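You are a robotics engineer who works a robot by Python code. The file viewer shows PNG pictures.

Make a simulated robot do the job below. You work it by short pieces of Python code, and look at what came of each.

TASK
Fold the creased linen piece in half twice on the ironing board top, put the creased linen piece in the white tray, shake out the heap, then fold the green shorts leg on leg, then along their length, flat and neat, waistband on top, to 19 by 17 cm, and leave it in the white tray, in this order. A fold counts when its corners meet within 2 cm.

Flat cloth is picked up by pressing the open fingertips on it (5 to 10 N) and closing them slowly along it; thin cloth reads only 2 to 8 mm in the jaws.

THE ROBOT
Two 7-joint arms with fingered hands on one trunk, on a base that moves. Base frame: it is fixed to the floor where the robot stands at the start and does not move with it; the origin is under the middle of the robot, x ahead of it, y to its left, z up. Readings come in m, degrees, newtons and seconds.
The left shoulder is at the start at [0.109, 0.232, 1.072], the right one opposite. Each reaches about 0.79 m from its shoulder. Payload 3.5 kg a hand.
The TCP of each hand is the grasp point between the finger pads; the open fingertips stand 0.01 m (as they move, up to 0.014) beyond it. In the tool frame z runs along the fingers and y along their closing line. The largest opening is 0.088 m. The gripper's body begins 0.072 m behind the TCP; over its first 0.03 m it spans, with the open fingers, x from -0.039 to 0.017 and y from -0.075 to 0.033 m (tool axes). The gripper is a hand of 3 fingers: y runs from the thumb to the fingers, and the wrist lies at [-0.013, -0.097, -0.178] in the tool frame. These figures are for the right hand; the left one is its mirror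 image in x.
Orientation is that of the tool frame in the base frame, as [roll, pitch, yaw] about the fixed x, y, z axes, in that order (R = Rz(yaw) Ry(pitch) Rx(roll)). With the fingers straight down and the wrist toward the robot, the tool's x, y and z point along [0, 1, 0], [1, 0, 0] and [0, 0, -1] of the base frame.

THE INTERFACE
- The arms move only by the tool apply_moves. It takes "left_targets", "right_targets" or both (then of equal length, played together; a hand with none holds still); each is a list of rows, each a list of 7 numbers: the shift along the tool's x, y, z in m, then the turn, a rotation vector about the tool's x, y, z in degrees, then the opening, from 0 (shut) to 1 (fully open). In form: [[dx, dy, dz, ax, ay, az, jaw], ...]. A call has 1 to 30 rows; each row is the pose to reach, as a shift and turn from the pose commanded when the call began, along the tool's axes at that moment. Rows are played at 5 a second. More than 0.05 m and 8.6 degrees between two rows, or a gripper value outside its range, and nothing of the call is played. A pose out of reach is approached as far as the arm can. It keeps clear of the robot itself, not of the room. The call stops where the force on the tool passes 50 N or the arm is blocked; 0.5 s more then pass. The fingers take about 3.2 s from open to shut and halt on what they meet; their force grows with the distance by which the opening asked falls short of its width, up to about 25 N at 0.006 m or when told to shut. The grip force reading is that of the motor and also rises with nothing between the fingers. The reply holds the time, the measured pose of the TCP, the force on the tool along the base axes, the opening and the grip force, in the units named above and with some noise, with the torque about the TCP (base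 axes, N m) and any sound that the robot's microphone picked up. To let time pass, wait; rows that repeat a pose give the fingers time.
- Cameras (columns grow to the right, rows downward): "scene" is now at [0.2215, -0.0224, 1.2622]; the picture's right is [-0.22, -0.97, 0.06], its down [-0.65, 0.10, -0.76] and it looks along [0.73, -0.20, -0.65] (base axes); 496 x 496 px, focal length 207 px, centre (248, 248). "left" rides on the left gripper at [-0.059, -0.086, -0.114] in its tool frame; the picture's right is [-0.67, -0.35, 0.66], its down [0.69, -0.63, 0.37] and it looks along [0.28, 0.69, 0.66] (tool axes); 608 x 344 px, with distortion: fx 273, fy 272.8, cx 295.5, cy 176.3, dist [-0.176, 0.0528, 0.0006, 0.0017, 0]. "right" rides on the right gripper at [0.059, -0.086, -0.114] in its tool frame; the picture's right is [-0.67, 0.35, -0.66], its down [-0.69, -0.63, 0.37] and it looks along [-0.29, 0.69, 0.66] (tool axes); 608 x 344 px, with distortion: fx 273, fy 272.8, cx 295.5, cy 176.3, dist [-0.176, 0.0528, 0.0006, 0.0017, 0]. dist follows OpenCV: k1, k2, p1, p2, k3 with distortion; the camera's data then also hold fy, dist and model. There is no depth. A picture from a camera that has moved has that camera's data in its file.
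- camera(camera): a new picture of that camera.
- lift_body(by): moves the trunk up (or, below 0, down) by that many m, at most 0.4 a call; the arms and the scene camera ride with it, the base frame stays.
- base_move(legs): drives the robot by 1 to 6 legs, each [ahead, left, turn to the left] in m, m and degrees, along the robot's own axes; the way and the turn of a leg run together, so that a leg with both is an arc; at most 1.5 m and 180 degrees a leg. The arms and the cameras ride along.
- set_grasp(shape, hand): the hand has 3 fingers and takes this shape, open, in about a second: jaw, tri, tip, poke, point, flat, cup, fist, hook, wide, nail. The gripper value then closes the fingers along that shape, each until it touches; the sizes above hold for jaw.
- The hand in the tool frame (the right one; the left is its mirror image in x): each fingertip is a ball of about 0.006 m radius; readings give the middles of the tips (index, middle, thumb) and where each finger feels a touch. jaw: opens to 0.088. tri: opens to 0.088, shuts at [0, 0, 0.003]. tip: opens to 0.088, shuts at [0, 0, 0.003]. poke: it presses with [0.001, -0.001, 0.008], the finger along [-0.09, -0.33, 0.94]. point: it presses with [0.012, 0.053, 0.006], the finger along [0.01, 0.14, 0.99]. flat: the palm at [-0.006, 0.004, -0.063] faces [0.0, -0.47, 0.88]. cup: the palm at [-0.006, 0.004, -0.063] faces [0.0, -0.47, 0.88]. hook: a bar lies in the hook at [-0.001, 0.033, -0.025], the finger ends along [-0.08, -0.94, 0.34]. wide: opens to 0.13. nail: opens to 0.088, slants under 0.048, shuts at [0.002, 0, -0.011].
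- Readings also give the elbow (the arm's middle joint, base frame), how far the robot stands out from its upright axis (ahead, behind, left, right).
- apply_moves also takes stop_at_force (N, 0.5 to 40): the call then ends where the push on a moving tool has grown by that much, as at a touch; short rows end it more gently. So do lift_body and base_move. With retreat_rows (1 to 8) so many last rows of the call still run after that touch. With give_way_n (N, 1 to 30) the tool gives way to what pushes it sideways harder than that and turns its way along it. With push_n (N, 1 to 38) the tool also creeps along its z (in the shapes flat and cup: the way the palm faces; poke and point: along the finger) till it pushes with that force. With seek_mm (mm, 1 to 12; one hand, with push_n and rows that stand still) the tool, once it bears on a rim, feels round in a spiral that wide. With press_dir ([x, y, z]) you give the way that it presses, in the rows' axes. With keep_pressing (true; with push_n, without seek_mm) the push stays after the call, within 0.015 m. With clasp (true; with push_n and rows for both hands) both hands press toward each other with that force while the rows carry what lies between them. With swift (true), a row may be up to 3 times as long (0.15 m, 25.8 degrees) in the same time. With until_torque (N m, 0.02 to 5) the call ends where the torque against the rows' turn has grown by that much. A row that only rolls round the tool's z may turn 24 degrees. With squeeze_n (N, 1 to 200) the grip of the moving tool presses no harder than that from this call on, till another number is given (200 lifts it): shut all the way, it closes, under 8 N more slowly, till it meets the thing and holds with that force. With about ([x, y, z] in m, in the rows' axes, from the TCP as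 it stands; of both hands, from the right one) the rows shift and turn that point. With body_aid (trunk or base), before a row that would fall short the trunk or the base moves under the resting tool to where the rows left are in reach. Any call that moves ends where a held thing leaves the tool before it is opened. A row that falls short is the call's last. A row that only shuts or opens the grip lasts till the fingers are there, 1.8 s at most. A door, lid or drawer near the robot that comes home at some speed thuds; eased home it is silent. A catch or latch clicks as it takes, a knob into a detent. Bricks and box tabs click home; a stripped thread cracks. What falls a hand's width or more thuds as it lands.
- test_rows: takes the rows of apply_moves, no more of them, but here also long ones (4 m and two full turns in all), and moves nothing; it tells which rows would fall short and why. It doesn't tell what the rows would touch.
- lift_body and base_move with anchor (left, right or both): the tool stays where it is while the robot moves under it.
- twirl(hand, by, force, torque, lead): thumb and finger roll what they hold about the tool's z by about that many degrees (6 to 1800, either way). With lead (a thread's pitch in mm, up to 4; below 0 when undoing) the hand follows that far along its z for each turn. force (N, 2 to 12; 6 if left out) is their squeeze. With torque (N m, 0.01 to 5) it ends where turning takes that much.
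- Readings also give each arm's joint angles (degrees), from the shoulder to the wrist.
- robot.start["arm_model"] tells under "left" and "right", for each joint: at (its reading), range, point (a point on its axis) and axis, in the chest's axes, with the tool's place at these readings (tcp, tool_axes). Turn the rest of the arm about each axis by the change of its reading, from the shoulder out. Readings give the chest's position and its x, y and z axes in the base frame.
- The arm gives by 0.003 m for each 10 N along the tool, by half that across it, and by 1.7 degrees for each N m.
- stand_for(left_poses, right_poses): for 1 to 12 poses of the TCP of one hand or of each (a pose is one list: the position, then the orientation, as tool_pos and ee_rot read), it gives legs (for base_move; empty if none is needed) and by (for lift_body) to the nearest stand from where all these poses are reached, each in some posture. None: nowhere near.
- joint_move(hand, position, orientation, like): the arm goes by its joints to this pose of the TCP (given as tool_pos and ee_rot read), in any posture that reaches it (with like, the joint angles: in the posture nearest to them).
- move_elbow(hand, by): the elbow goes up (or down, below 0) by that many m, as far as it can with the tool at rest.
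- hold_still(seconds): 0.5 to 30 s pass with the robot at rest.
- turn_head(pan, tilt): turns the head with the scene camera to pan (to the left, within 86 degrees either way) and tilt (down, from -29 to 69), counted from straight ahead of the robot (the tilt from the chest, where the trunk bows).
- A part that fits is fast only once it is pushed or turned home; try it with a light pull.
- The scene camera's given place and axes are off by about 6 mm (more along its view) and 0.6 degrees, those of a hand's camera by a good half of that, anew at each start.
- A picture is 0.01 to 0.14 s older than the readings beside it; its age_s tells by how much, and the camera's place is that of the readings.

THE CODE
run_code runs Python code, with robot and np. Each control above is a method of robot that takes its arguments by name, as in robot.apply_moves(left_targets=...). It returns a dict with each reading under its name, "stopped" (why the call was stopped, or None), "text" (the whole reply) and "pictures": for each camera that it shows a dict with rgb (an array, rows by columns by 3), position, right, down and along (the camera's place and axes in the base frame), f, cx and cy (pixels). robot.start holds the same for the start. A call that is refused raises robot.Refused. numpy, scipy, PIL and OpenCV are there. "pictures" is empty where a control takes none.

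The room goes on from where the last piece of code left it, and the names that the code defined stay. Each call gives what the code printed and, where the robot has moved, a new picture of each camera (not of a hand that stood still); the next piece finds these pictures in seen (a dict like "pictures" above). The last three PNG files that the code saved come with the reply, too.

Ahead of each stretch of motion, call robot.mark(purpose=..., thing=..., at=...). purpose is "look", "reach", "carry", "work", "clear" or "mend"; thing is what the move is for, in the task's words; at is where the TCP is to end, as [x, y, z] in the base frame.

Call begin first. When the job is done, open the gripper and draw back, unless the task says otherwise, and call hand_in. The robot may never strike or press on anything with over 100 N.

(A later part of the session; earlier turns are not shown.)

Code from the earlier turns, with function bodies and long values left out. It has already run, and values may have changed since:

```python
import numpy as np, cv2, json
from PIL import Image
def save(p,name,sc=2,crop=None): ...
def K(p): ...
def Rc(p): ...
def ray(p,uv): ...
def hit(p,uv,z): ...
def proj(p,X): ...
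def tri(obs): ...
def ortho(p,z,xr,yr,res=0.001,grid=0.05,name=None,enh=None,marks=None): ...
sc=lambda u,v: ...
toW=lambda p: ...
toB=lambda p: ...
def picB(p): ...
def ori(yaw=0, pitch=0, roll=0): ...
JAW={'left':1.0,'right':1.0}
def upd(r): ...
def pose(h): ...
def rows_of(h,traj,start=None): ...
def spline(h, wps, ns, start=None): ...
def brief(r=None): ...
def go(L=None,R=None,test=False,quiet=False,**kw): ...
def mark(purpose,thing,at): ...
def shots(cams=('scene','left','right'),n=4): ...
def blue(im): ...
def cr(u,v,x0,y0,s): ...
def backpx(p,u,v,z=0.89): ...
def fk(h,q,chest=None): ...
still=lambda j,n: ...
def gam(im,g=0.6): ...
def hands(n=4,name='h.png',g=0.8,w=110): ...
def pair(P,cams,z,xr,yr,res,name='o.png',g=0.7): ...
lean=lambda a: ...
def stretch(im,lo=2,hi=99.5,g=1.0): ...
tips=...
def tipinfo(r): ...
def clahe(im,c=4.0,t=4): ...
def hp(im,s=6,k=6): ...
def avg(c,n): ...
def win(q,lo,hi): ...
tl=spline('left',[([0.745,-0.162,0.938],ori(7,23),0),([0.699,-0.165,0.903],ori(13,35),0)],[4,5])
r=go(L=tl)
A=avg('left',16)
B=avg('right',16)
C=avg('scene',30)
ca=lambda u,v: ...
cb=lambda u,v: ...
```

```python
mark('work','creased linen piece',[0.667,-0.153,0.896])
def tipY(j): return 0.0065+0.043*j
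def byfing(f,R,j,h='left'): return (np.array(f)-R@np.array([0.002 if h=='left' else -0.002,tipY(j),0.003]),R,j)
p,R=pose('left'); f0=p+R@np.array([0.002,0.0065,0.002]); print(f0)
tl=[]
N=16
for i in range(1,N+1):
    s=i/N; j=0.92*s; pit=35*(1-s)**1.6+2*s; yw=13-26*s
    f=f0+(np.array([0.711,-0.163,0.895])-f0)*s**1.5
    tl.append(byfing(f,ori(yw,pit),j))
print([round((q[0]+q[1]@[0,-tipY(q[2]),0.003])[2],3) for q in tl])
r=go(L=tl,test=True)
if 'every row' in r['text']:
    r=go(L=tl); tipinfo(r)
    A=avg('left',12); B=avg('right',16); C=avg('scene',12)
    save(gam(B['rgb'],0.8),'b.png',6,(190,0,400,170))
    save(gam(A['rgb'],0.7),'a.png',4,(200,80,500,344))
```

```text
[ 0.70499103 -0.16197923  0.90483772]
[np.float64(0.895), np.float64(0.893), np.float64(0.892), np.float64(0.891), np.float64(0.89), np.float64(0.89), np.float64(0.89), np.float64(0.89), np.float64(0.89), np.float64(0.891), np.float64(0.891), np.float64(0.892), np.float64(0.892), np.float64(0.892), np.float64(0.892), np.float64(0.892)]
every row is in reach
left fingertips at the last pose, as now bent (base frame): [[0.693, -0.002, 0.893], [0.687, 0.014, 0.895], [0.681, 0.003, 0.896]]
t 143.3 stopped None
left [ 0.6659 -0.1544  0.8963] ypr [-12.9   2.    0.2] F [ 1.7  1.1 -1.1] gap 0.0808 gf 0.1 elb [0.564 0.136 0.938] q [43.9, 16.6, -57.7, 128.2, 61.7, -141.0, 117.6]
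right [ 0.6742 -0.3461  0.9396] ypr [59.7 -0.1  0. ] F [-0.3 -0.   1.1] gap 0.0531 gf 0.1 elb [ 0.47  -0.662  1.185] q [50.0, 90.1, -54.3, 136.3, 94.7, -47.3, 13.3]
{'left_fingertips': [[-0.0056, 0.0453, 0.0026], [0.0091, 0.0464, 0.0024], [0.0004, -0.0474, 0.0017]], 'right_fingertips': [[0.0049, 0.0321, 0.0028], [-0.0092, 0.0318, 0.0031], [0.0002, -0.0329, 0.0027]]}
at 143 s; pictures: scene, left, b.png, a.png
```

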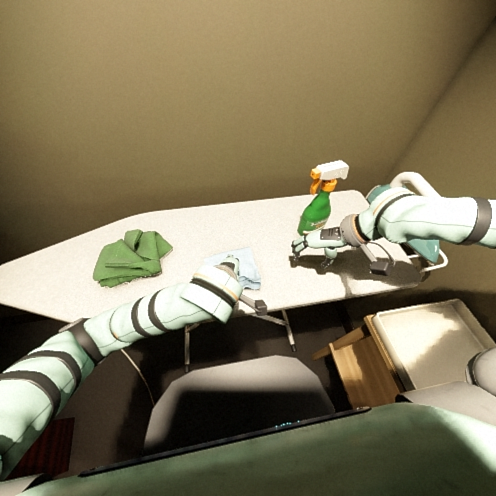

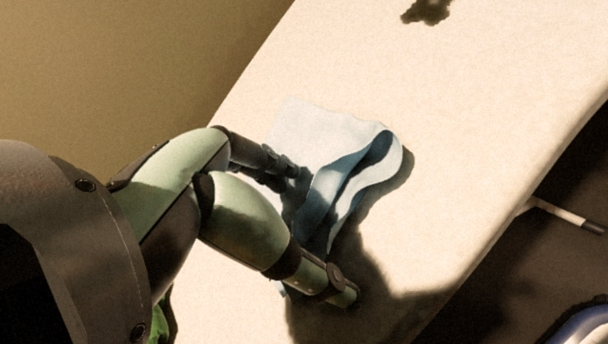

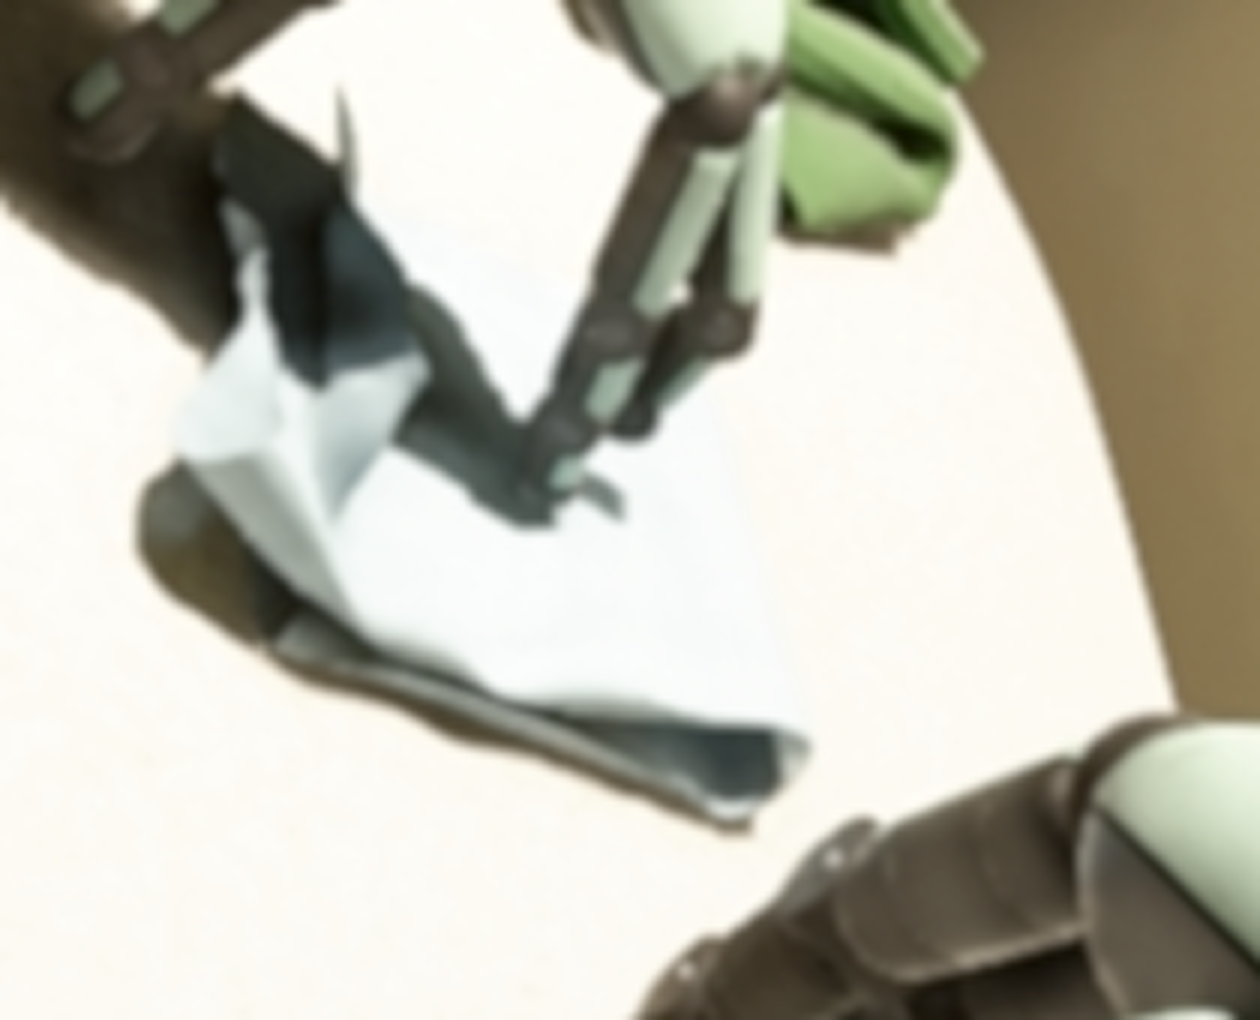

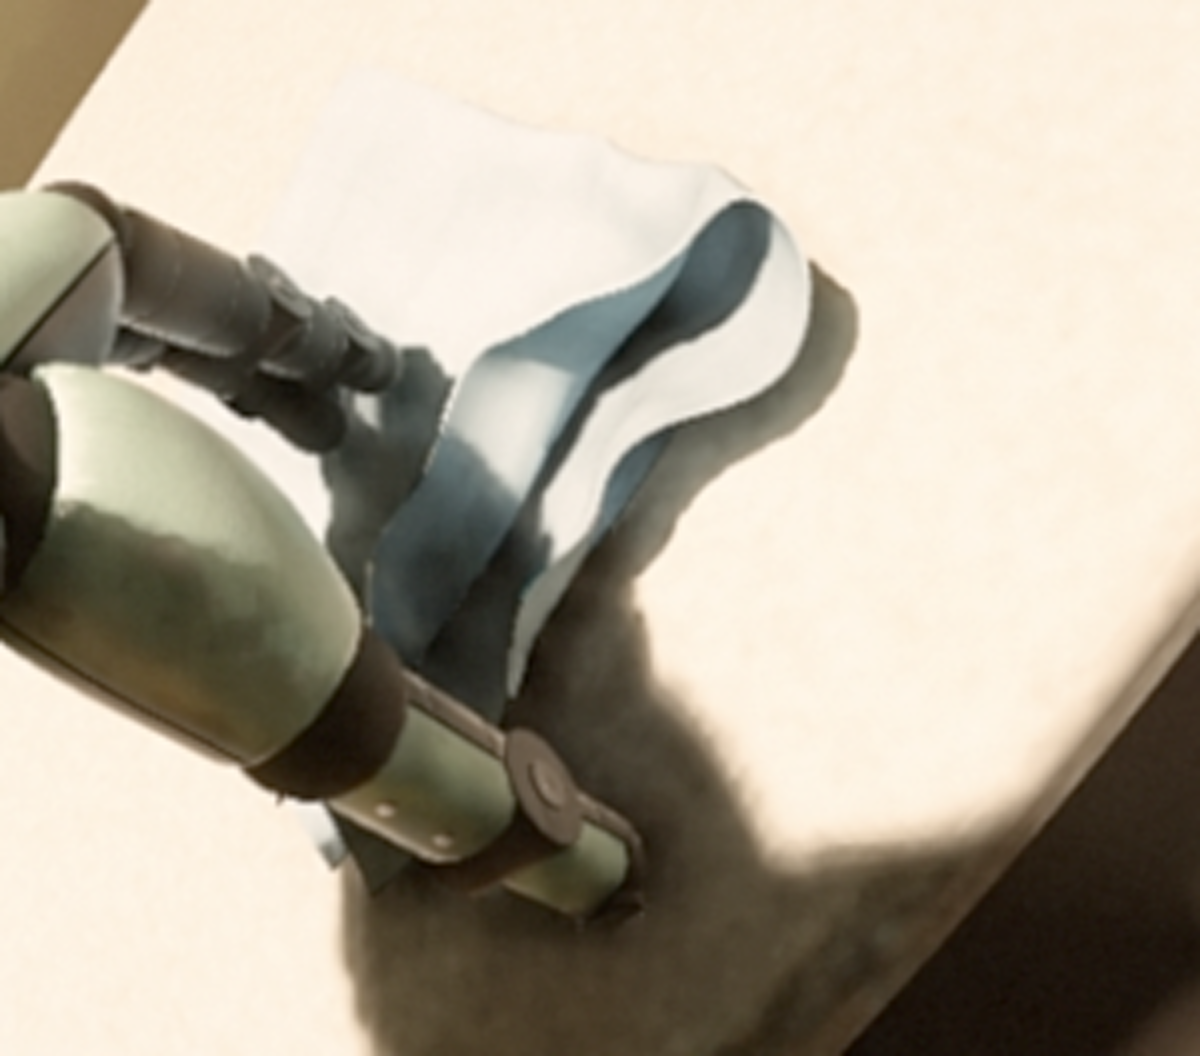

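```python
mark('clear','creased linen piece',[0.66,-0.05,0.975])
p,R=pose('left')
tl=spline('left',[(p+[0,0,0.045],R,0.92),([0.67,-0.06,0.975],ori(-40,0),0.7)],[3,6])
r=go(L=tl)
A=avg('left',20); B=avg('right',20); C=avg('scene',30)
save(gam(B['rgb'],1.5),'b.png',7,(200,0,380,160))
ims=[ortho(q,0.89,(0.61,0.80),(-0.26,-0.07),res=0.00027,grid=0.02,enh=lambda i:gam(i,1.5)) for q in(C,A)]
Image.fromarray(np.hstack(ims)).save('o.png')
```

```text
t 145.6 stopped None
left [ 0.6697 -0.06    0.9749] ypr [-39.7   0.1   0. ] F [ 0.4  1.  -0.8] gap 0.0611 gf 0.0 elb [0.559 0.228 0.968] q [40.9, 33.1, -28.9, 141.7, 90.4, -129.8, 80.1]
right [ 0.6744 -0.346   0.9395] ypr [59.7 -0.1  0. ] F [-0.4 -0.4  0.9] gap 0.0531 gf 0.0 elb [ 0.47  -0.662  1.185] q [49.9, 90.1, -54.4, 136.2, 94.6, -47.2, 13.2]
at 146 s; pictures: scene, left, b.png, o.png
```

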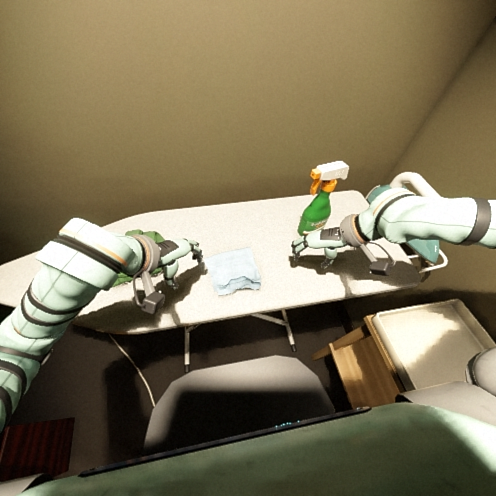

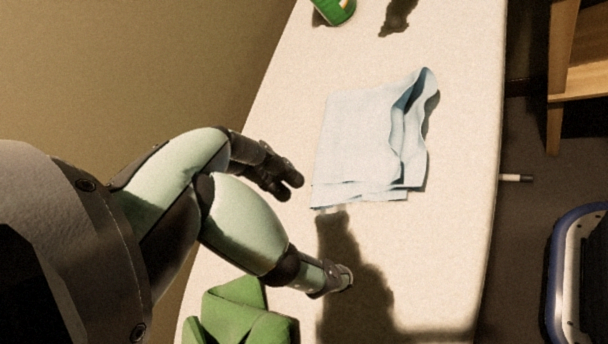

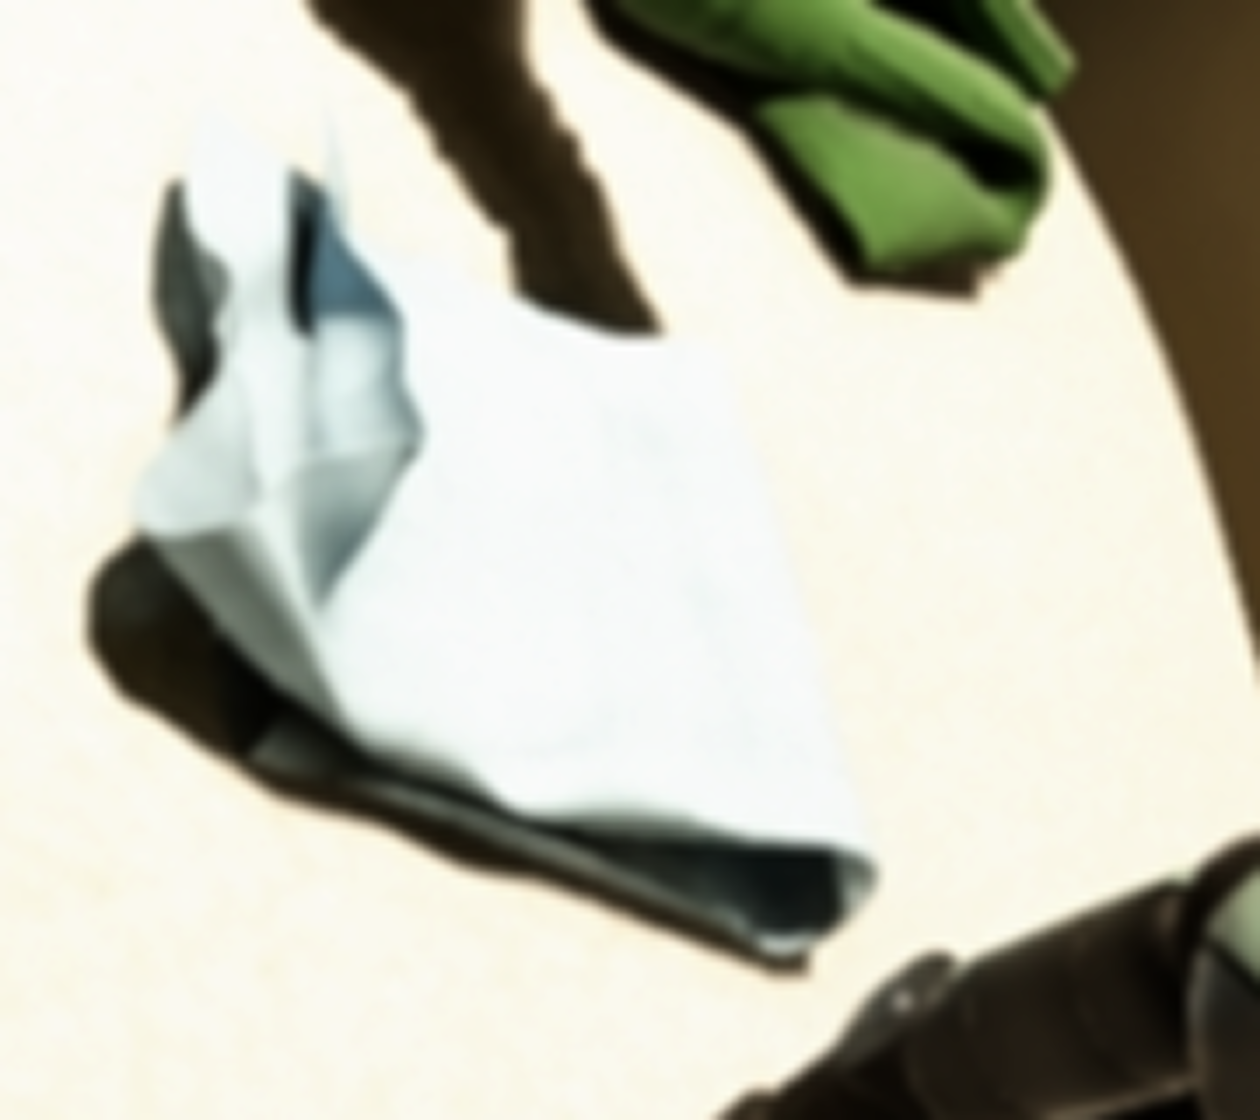

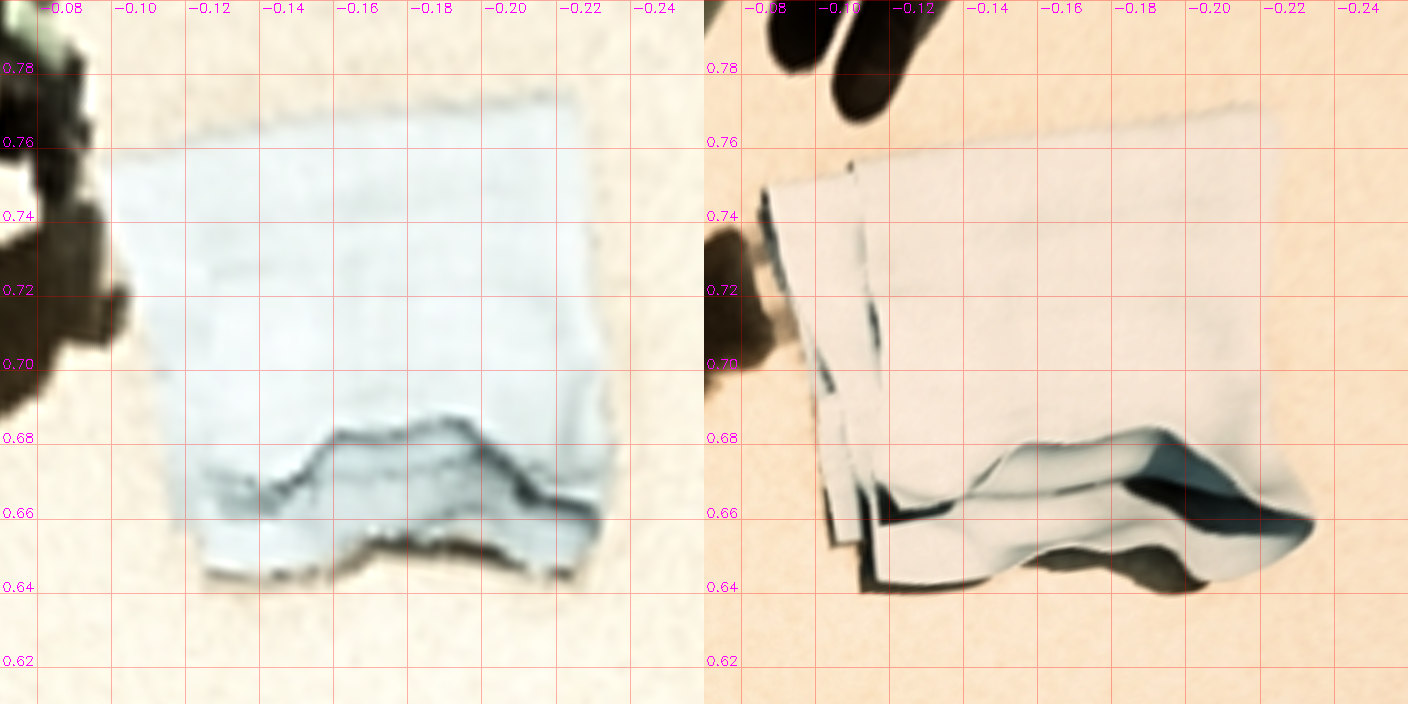

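```python
save(gam(A['rgb'],1.3),'a.png',9,(300,55,450,220))
save(win(B,200,255),'b.png',14,(210,5,290,90))
```

```text
at 146 s; pictures: a.png, b.png
```

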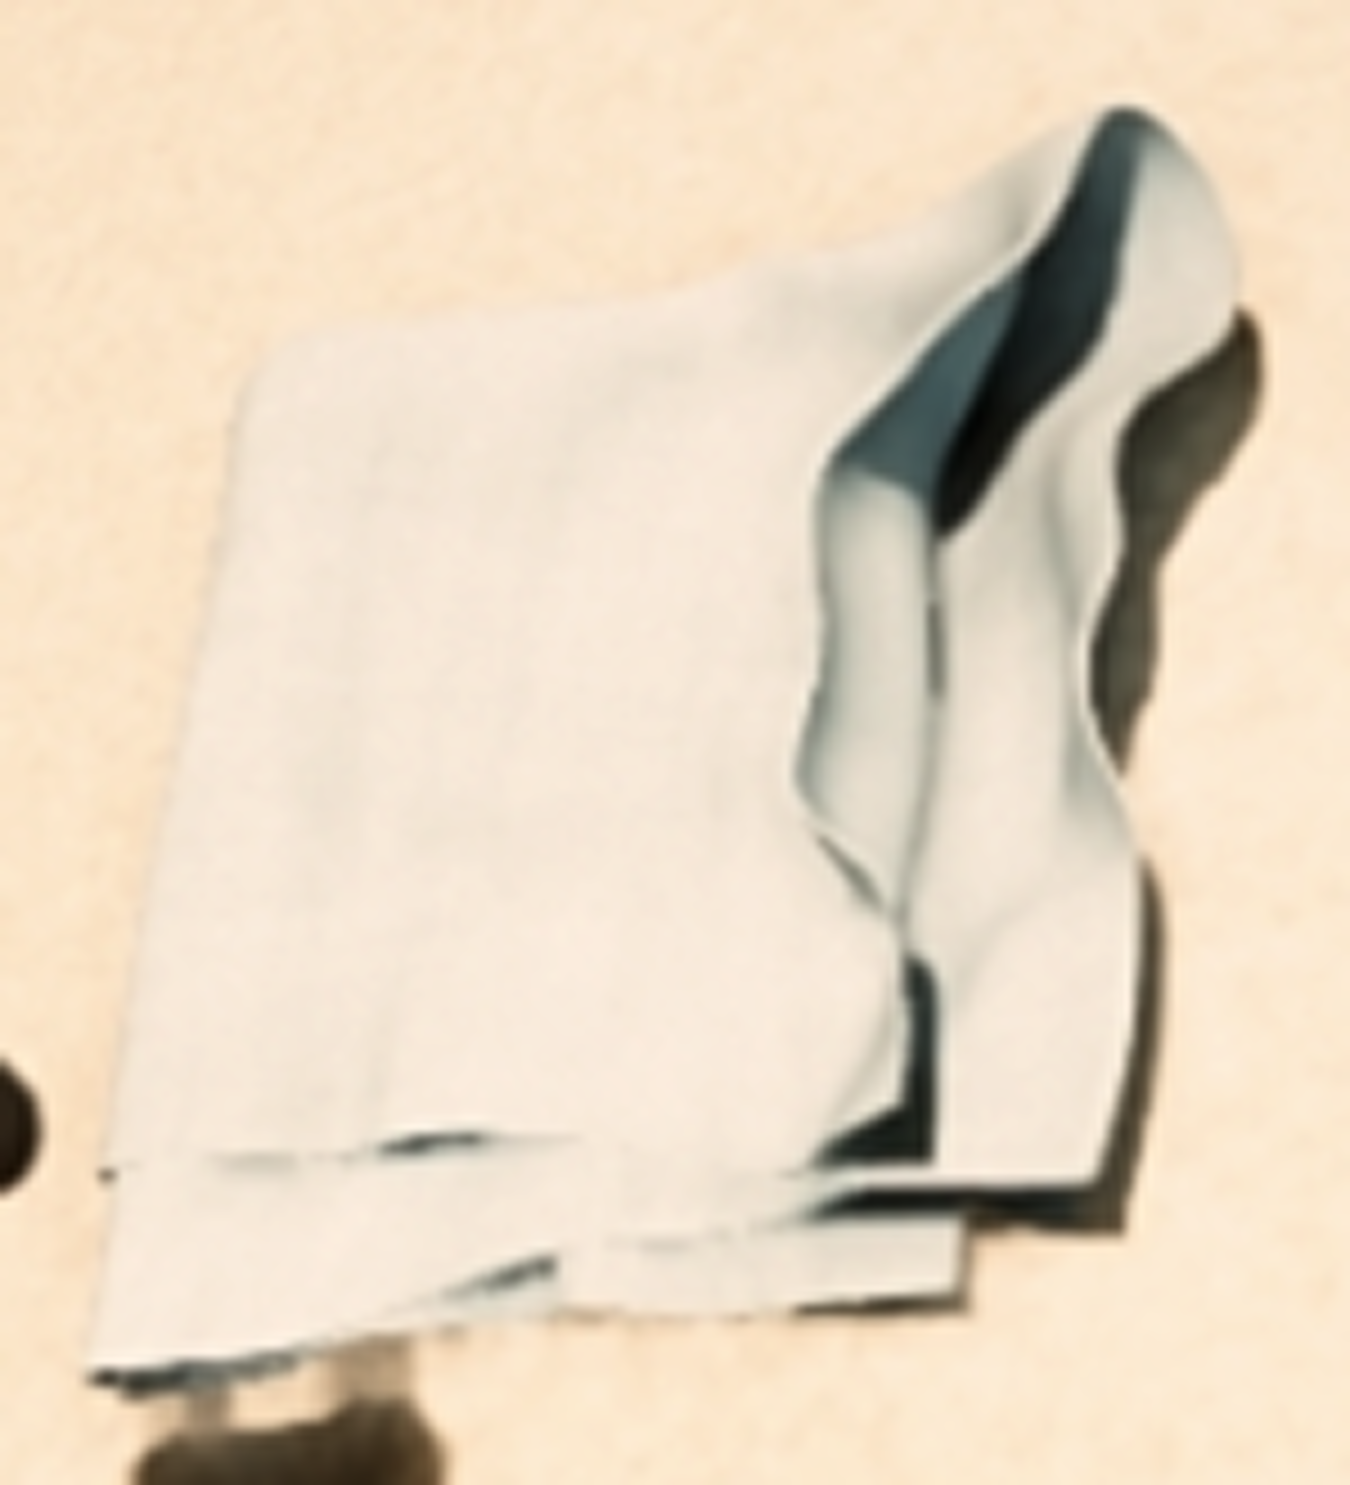

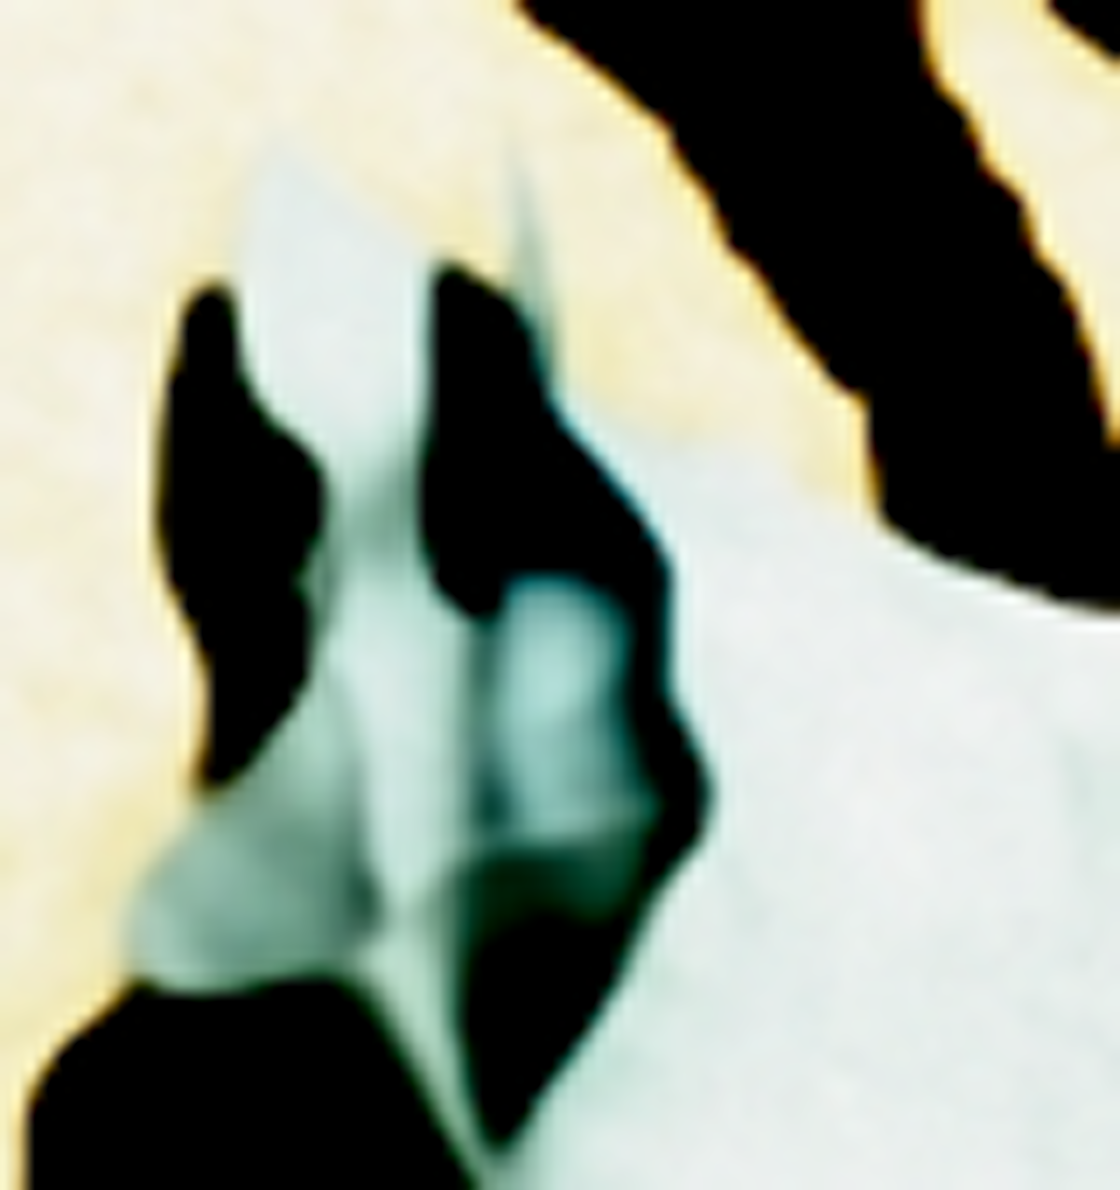

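```python
ca=lambda u,v:cr(u,v,300,55,9); cb=lambda u,v:cr(u,v,210,5,14)
print('L4',tri([(A,ca(900,1105)),(B,cb(512,125))]))
print('L3',tri([(A,ca(1100,1180)),(B,cb(275,145))]))
print('L2',hit(A,ca(962,1298),0.885).round(4))
print('rim L4',tri([(A,ca(828,470)),(B,cb(712,790))]))
print('fold corner top',tri([(A,ca(1125,105)),(B,cb(330,980))]),tri([(A,ca(1238,290)),(B,cb(135,940))]))
print('crease',hit(A,ca(935,700),0.887).round(4))
```

```text
L4 (array([ 0.6536, -0.1166,  0.9064]), [array([1. , 0.2]), array([0.7, 0.1])])
L3 (array([ 0.6405, -0.1155,  0.8936]), [array([1. , 0.2]), array([0.7, 0.2])])
L2 [ 0.6551 -0.1067  0.885 ]
rim L4 (array([ 0.6734, -0.1802,  0.9076]), [array([0.1, 0. ]), array([0.1, 0. ])])
fold corner top (array([ 0.648 , -0.2171,  0.9086]), [array([1.1, 0.1]), array([1.1, 0.2])]) (array([ 0.641, -0.205,  0.894]), [array([0.6, 0. ]), array([0.6, 0.1])])
crease [ 0.6686 -0.1662  0.887 ]
at 146 s; pictures: none, as the robot has not moved
```

```python
mark('work','creased linen piece',[0.685,-0.135,0.892])
def spread(fpos,th0,th1,z=0.892,h='left',n=9,pitch=0.5):
    fpos=np.array(fpos); out=[]
    for i in range(n+1):
        th=np.array(th0)+(np.array(th1)-np.array(th0))*i/n; d=fpos-th; L=np.linalg.norm(d)
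        out.append((np.r_[(fpos+th)/2,z],ori(np.degrees(np.arctan2(d[1],d[0])),pitch),(L/2-0.0065)/0.043))
    return out
sp=spread([0.722,-0.142],[0.683,-0.134],[0.652,-0.126])
tl=spline('left',[(sp[0][0]+[0.004,0.005,0.04],sp[0][1],sp[0][2]),(sp[0][0]+[0,0,0.003],sp[0][1],sp[0][2])],[7,3])
r=go(L=tl,test=True)
if 'every row' in r['text']:
    r=go(L=tl,quiet=True)
    rows=rows_of('left',[sp[0]]*6+sp[1:]+[(sp[-1][0]+[0.003*k,0,0],sp[-1][1],sp[-1][2]) for k in (1,2)],start=(sp[0][0],sp[0][1]))
    r=upd(robot.apply_moves(left_targets=rows,push_n=5)); JAW['left']=sp[-1][2]; brief(r); tipinfo(r)
    A=avg('left',8); B=avg('right',12)
    save(gam(B['rgb'],1.0),'b.png',6,(190,0,400,170))
    save(gam(A['rgb'],0.7),'a.png',4,(200,80,500,344))
```

```text
every row is in reach
left fingertips at the last pose, as now bent (base frame): [[0.752, 0.026, 0.892], [0.752, 0.04, 0.892], [0.678, 0.029, 0.891]]
t 152.0 stopped None
left [ 0.6914 -0.1344  0.8905] ypr [-13.    0.7  -0.1] F [-1.8  0.5  6.5] gap 0.0587 gf 0.0 elb [0.565 0.16  0.944] q [43.3, 21.0, -53.4, 126.3, 59.6, -131.6, 108.3]
right [ 0.6738 -0.3463  0.9397] ypr [59.7 -0.1 -0.1] F [ 0.2  0.7 -0.2] gap 0.0531 gf 0.0 elb [ 0.471 -0.662  1.185] q [50.0, 90.0, -54.4, 136.2, 94.7, -47.4, 13.2]
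{'left_fingertips': [[-0.0044, 0.0361, 0.0035], [0.0089, 0.0337, 0.0034], [0.0, -0.0373, 0.0017]], 'right_fingertips': [[0.0049, 0.0321, 0.0028], [-0.0092, 0.0318, 0.0031], [0.0002, -0.0329, 0.0027]]}
at 152 s; pictures: scene, left, b.png, a.png
```

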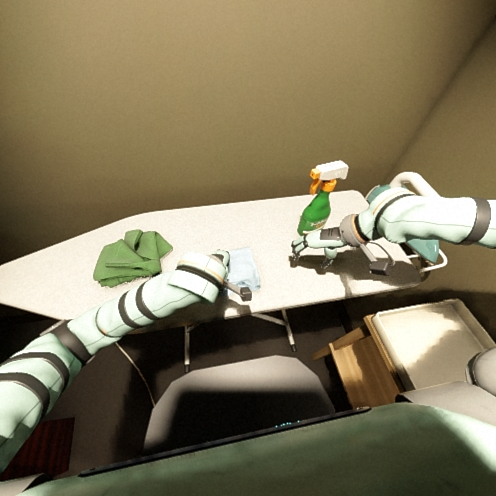

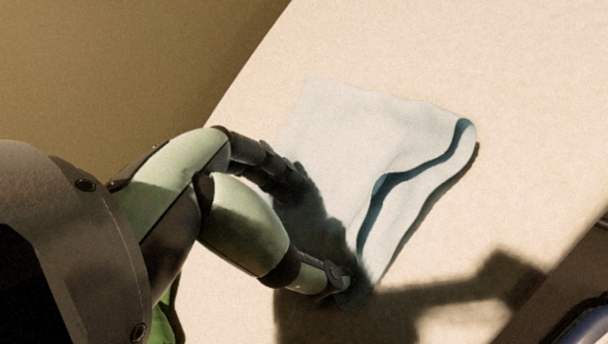

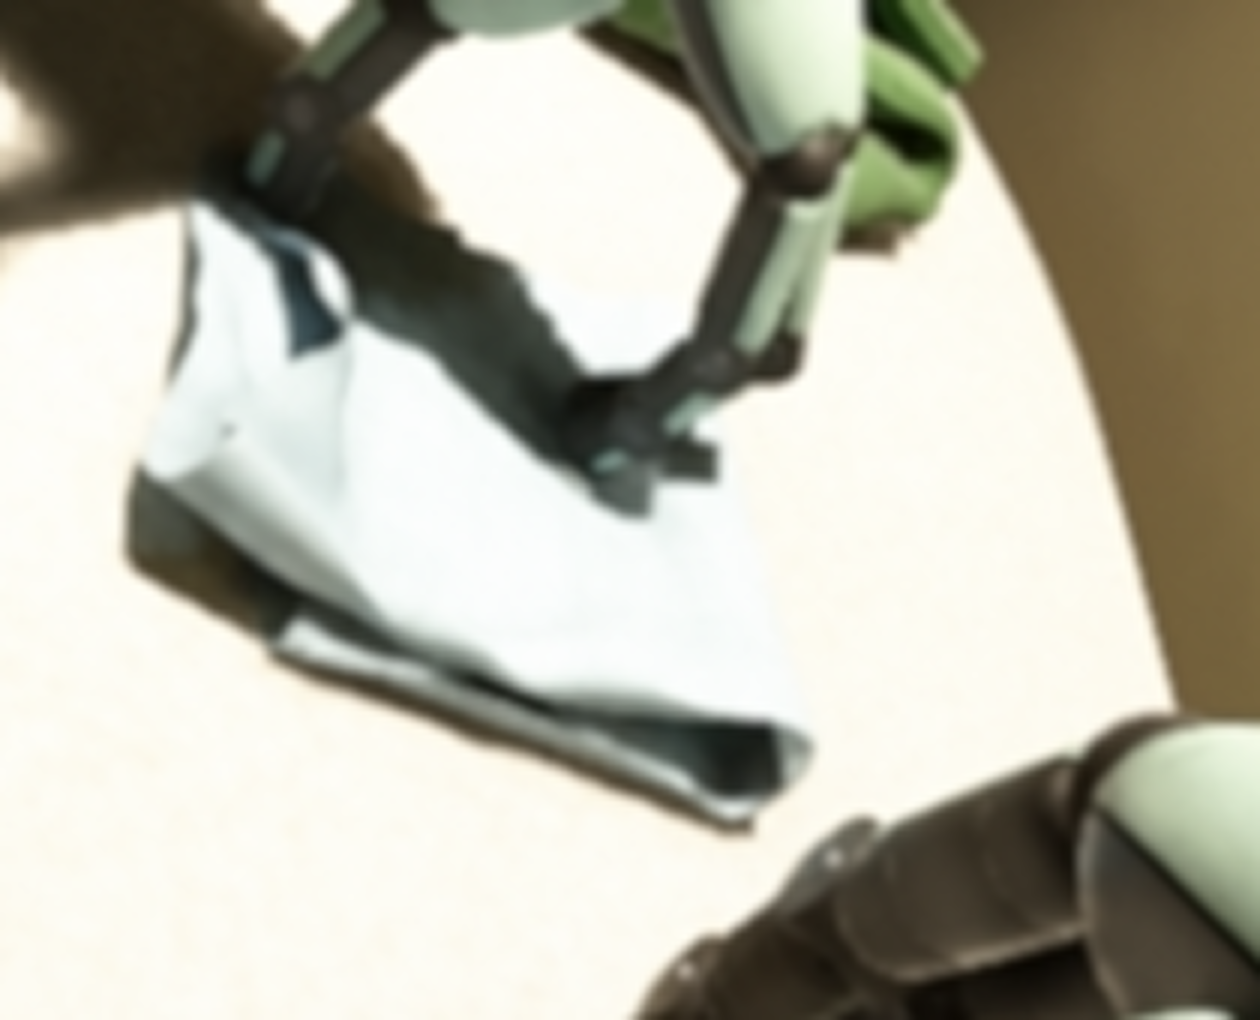

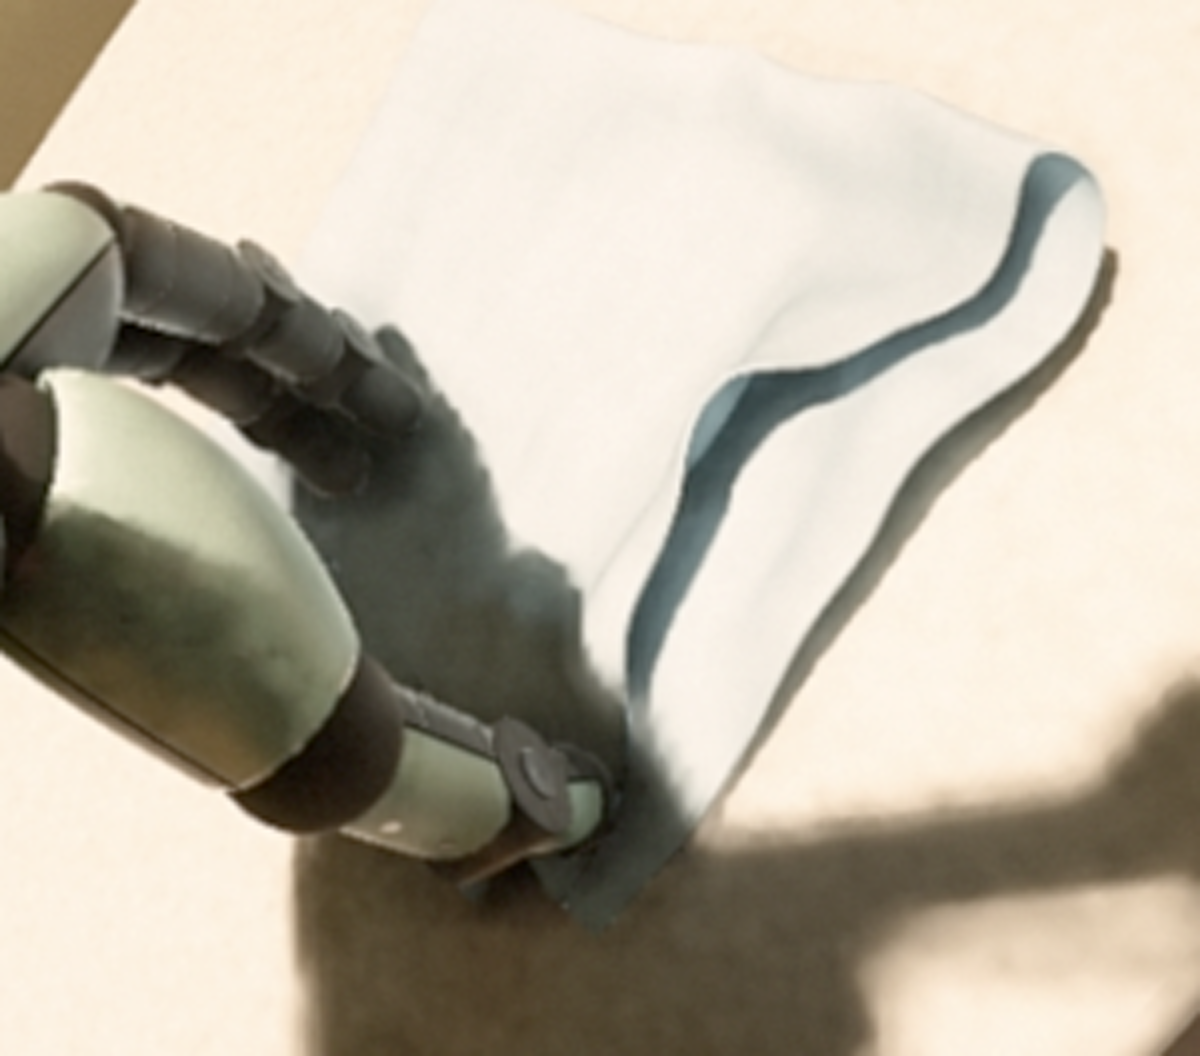

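```python
A=avg('left',40)
a=ortho(win(A,10,100),0.883,(0.62,0.70),(-0.17,-0.09),res=0.00012,grid=0.01,marks=tips('left'))
b=ortho(A,0.885,(0.62,0.78),(-0.25,-0.09),res=0.00024,grid=0.02)
n=min(len(a),len(b)); Image.fromarray(np.hstack([a[:n],b[:n]])).save('o.png')
```

```text
at 152 s; pictures: o.png
```

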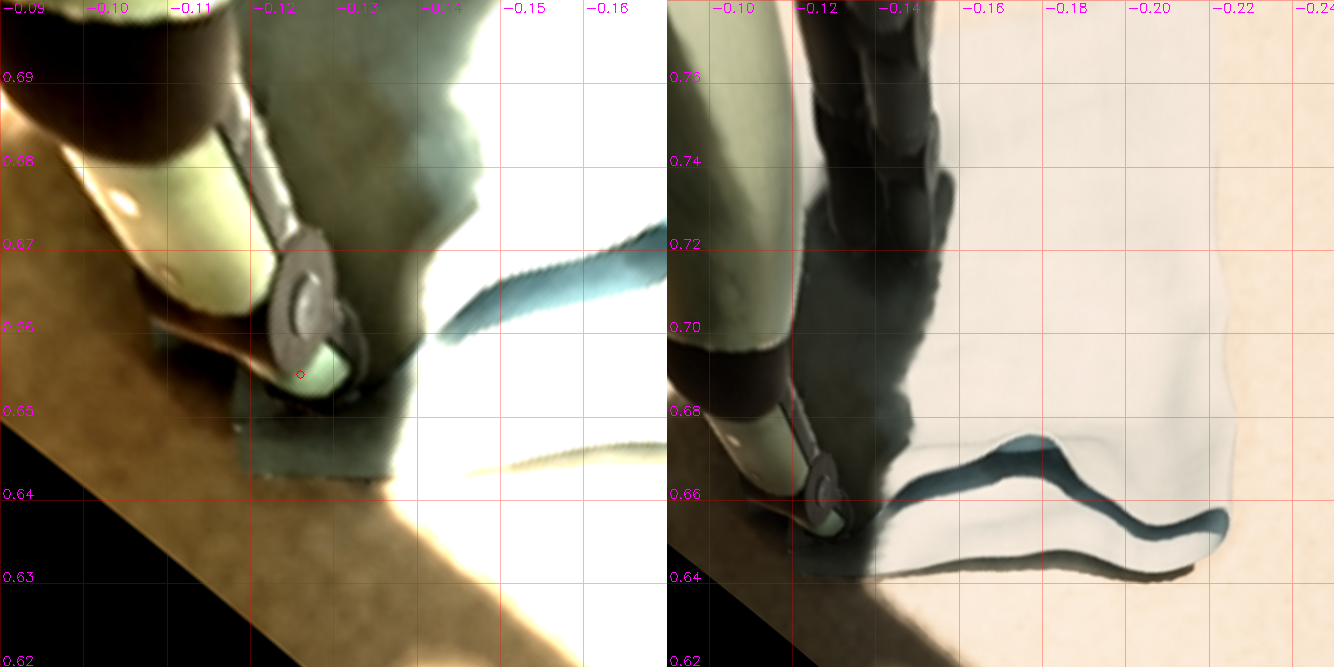

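```python
mark('clear','creased linen piece',[0.675,-0.06,0.965])
p,R=pose('left')
tl=spline('left',[(p+[0,0,0.03],R,0.67),([0.675,-0.06,0.965],ori(-40,0),0.67)],[3,5])
r=go(L=tl)
A=avg('left',20); B=avg('right',20); C=avg('scene',20)
save(gam(A['rgb'],1.3),'a.png',7,(290,55,470,235))
save(win(B,170,255),'b.png',12,(205,5,305,105))
ims=[ortho(q,0.885,(0.61,0.80),(-0.26,-0.07),res=0.00027,grid=0.01,enh=lambda i:gam(i,1.5)) for q in(C,A)]
Image.fromarray(np.hstack(ims)).save('o.png')
```

```text
t 154.8 stopped None
left [ 0.6763 -0.0599  0.963 ] ypr [-40.1  -0.5  -0.1] F [-0.2  1.8  0.1] gap 0.0587 gf 0.1 elb [0.559 0.241 0.977] q [41.4, 36.4, -31.8, 139.8, 86.3, -122.1, 76.0]
right [ 0.6742 -0.3457  0.9397] ypr [59.7 -0.1 -0.1] F [-0.9 -0.4  0.5] gap 0.0531 gf 0.1 elb [ 0.47  -0.662  1.185] q [49.9, 90.1, -54.4, 136.3, 94.7, -47.3, 13.2]
at 155 s; pictures: scene, left, a.png, b.png, o.png
```

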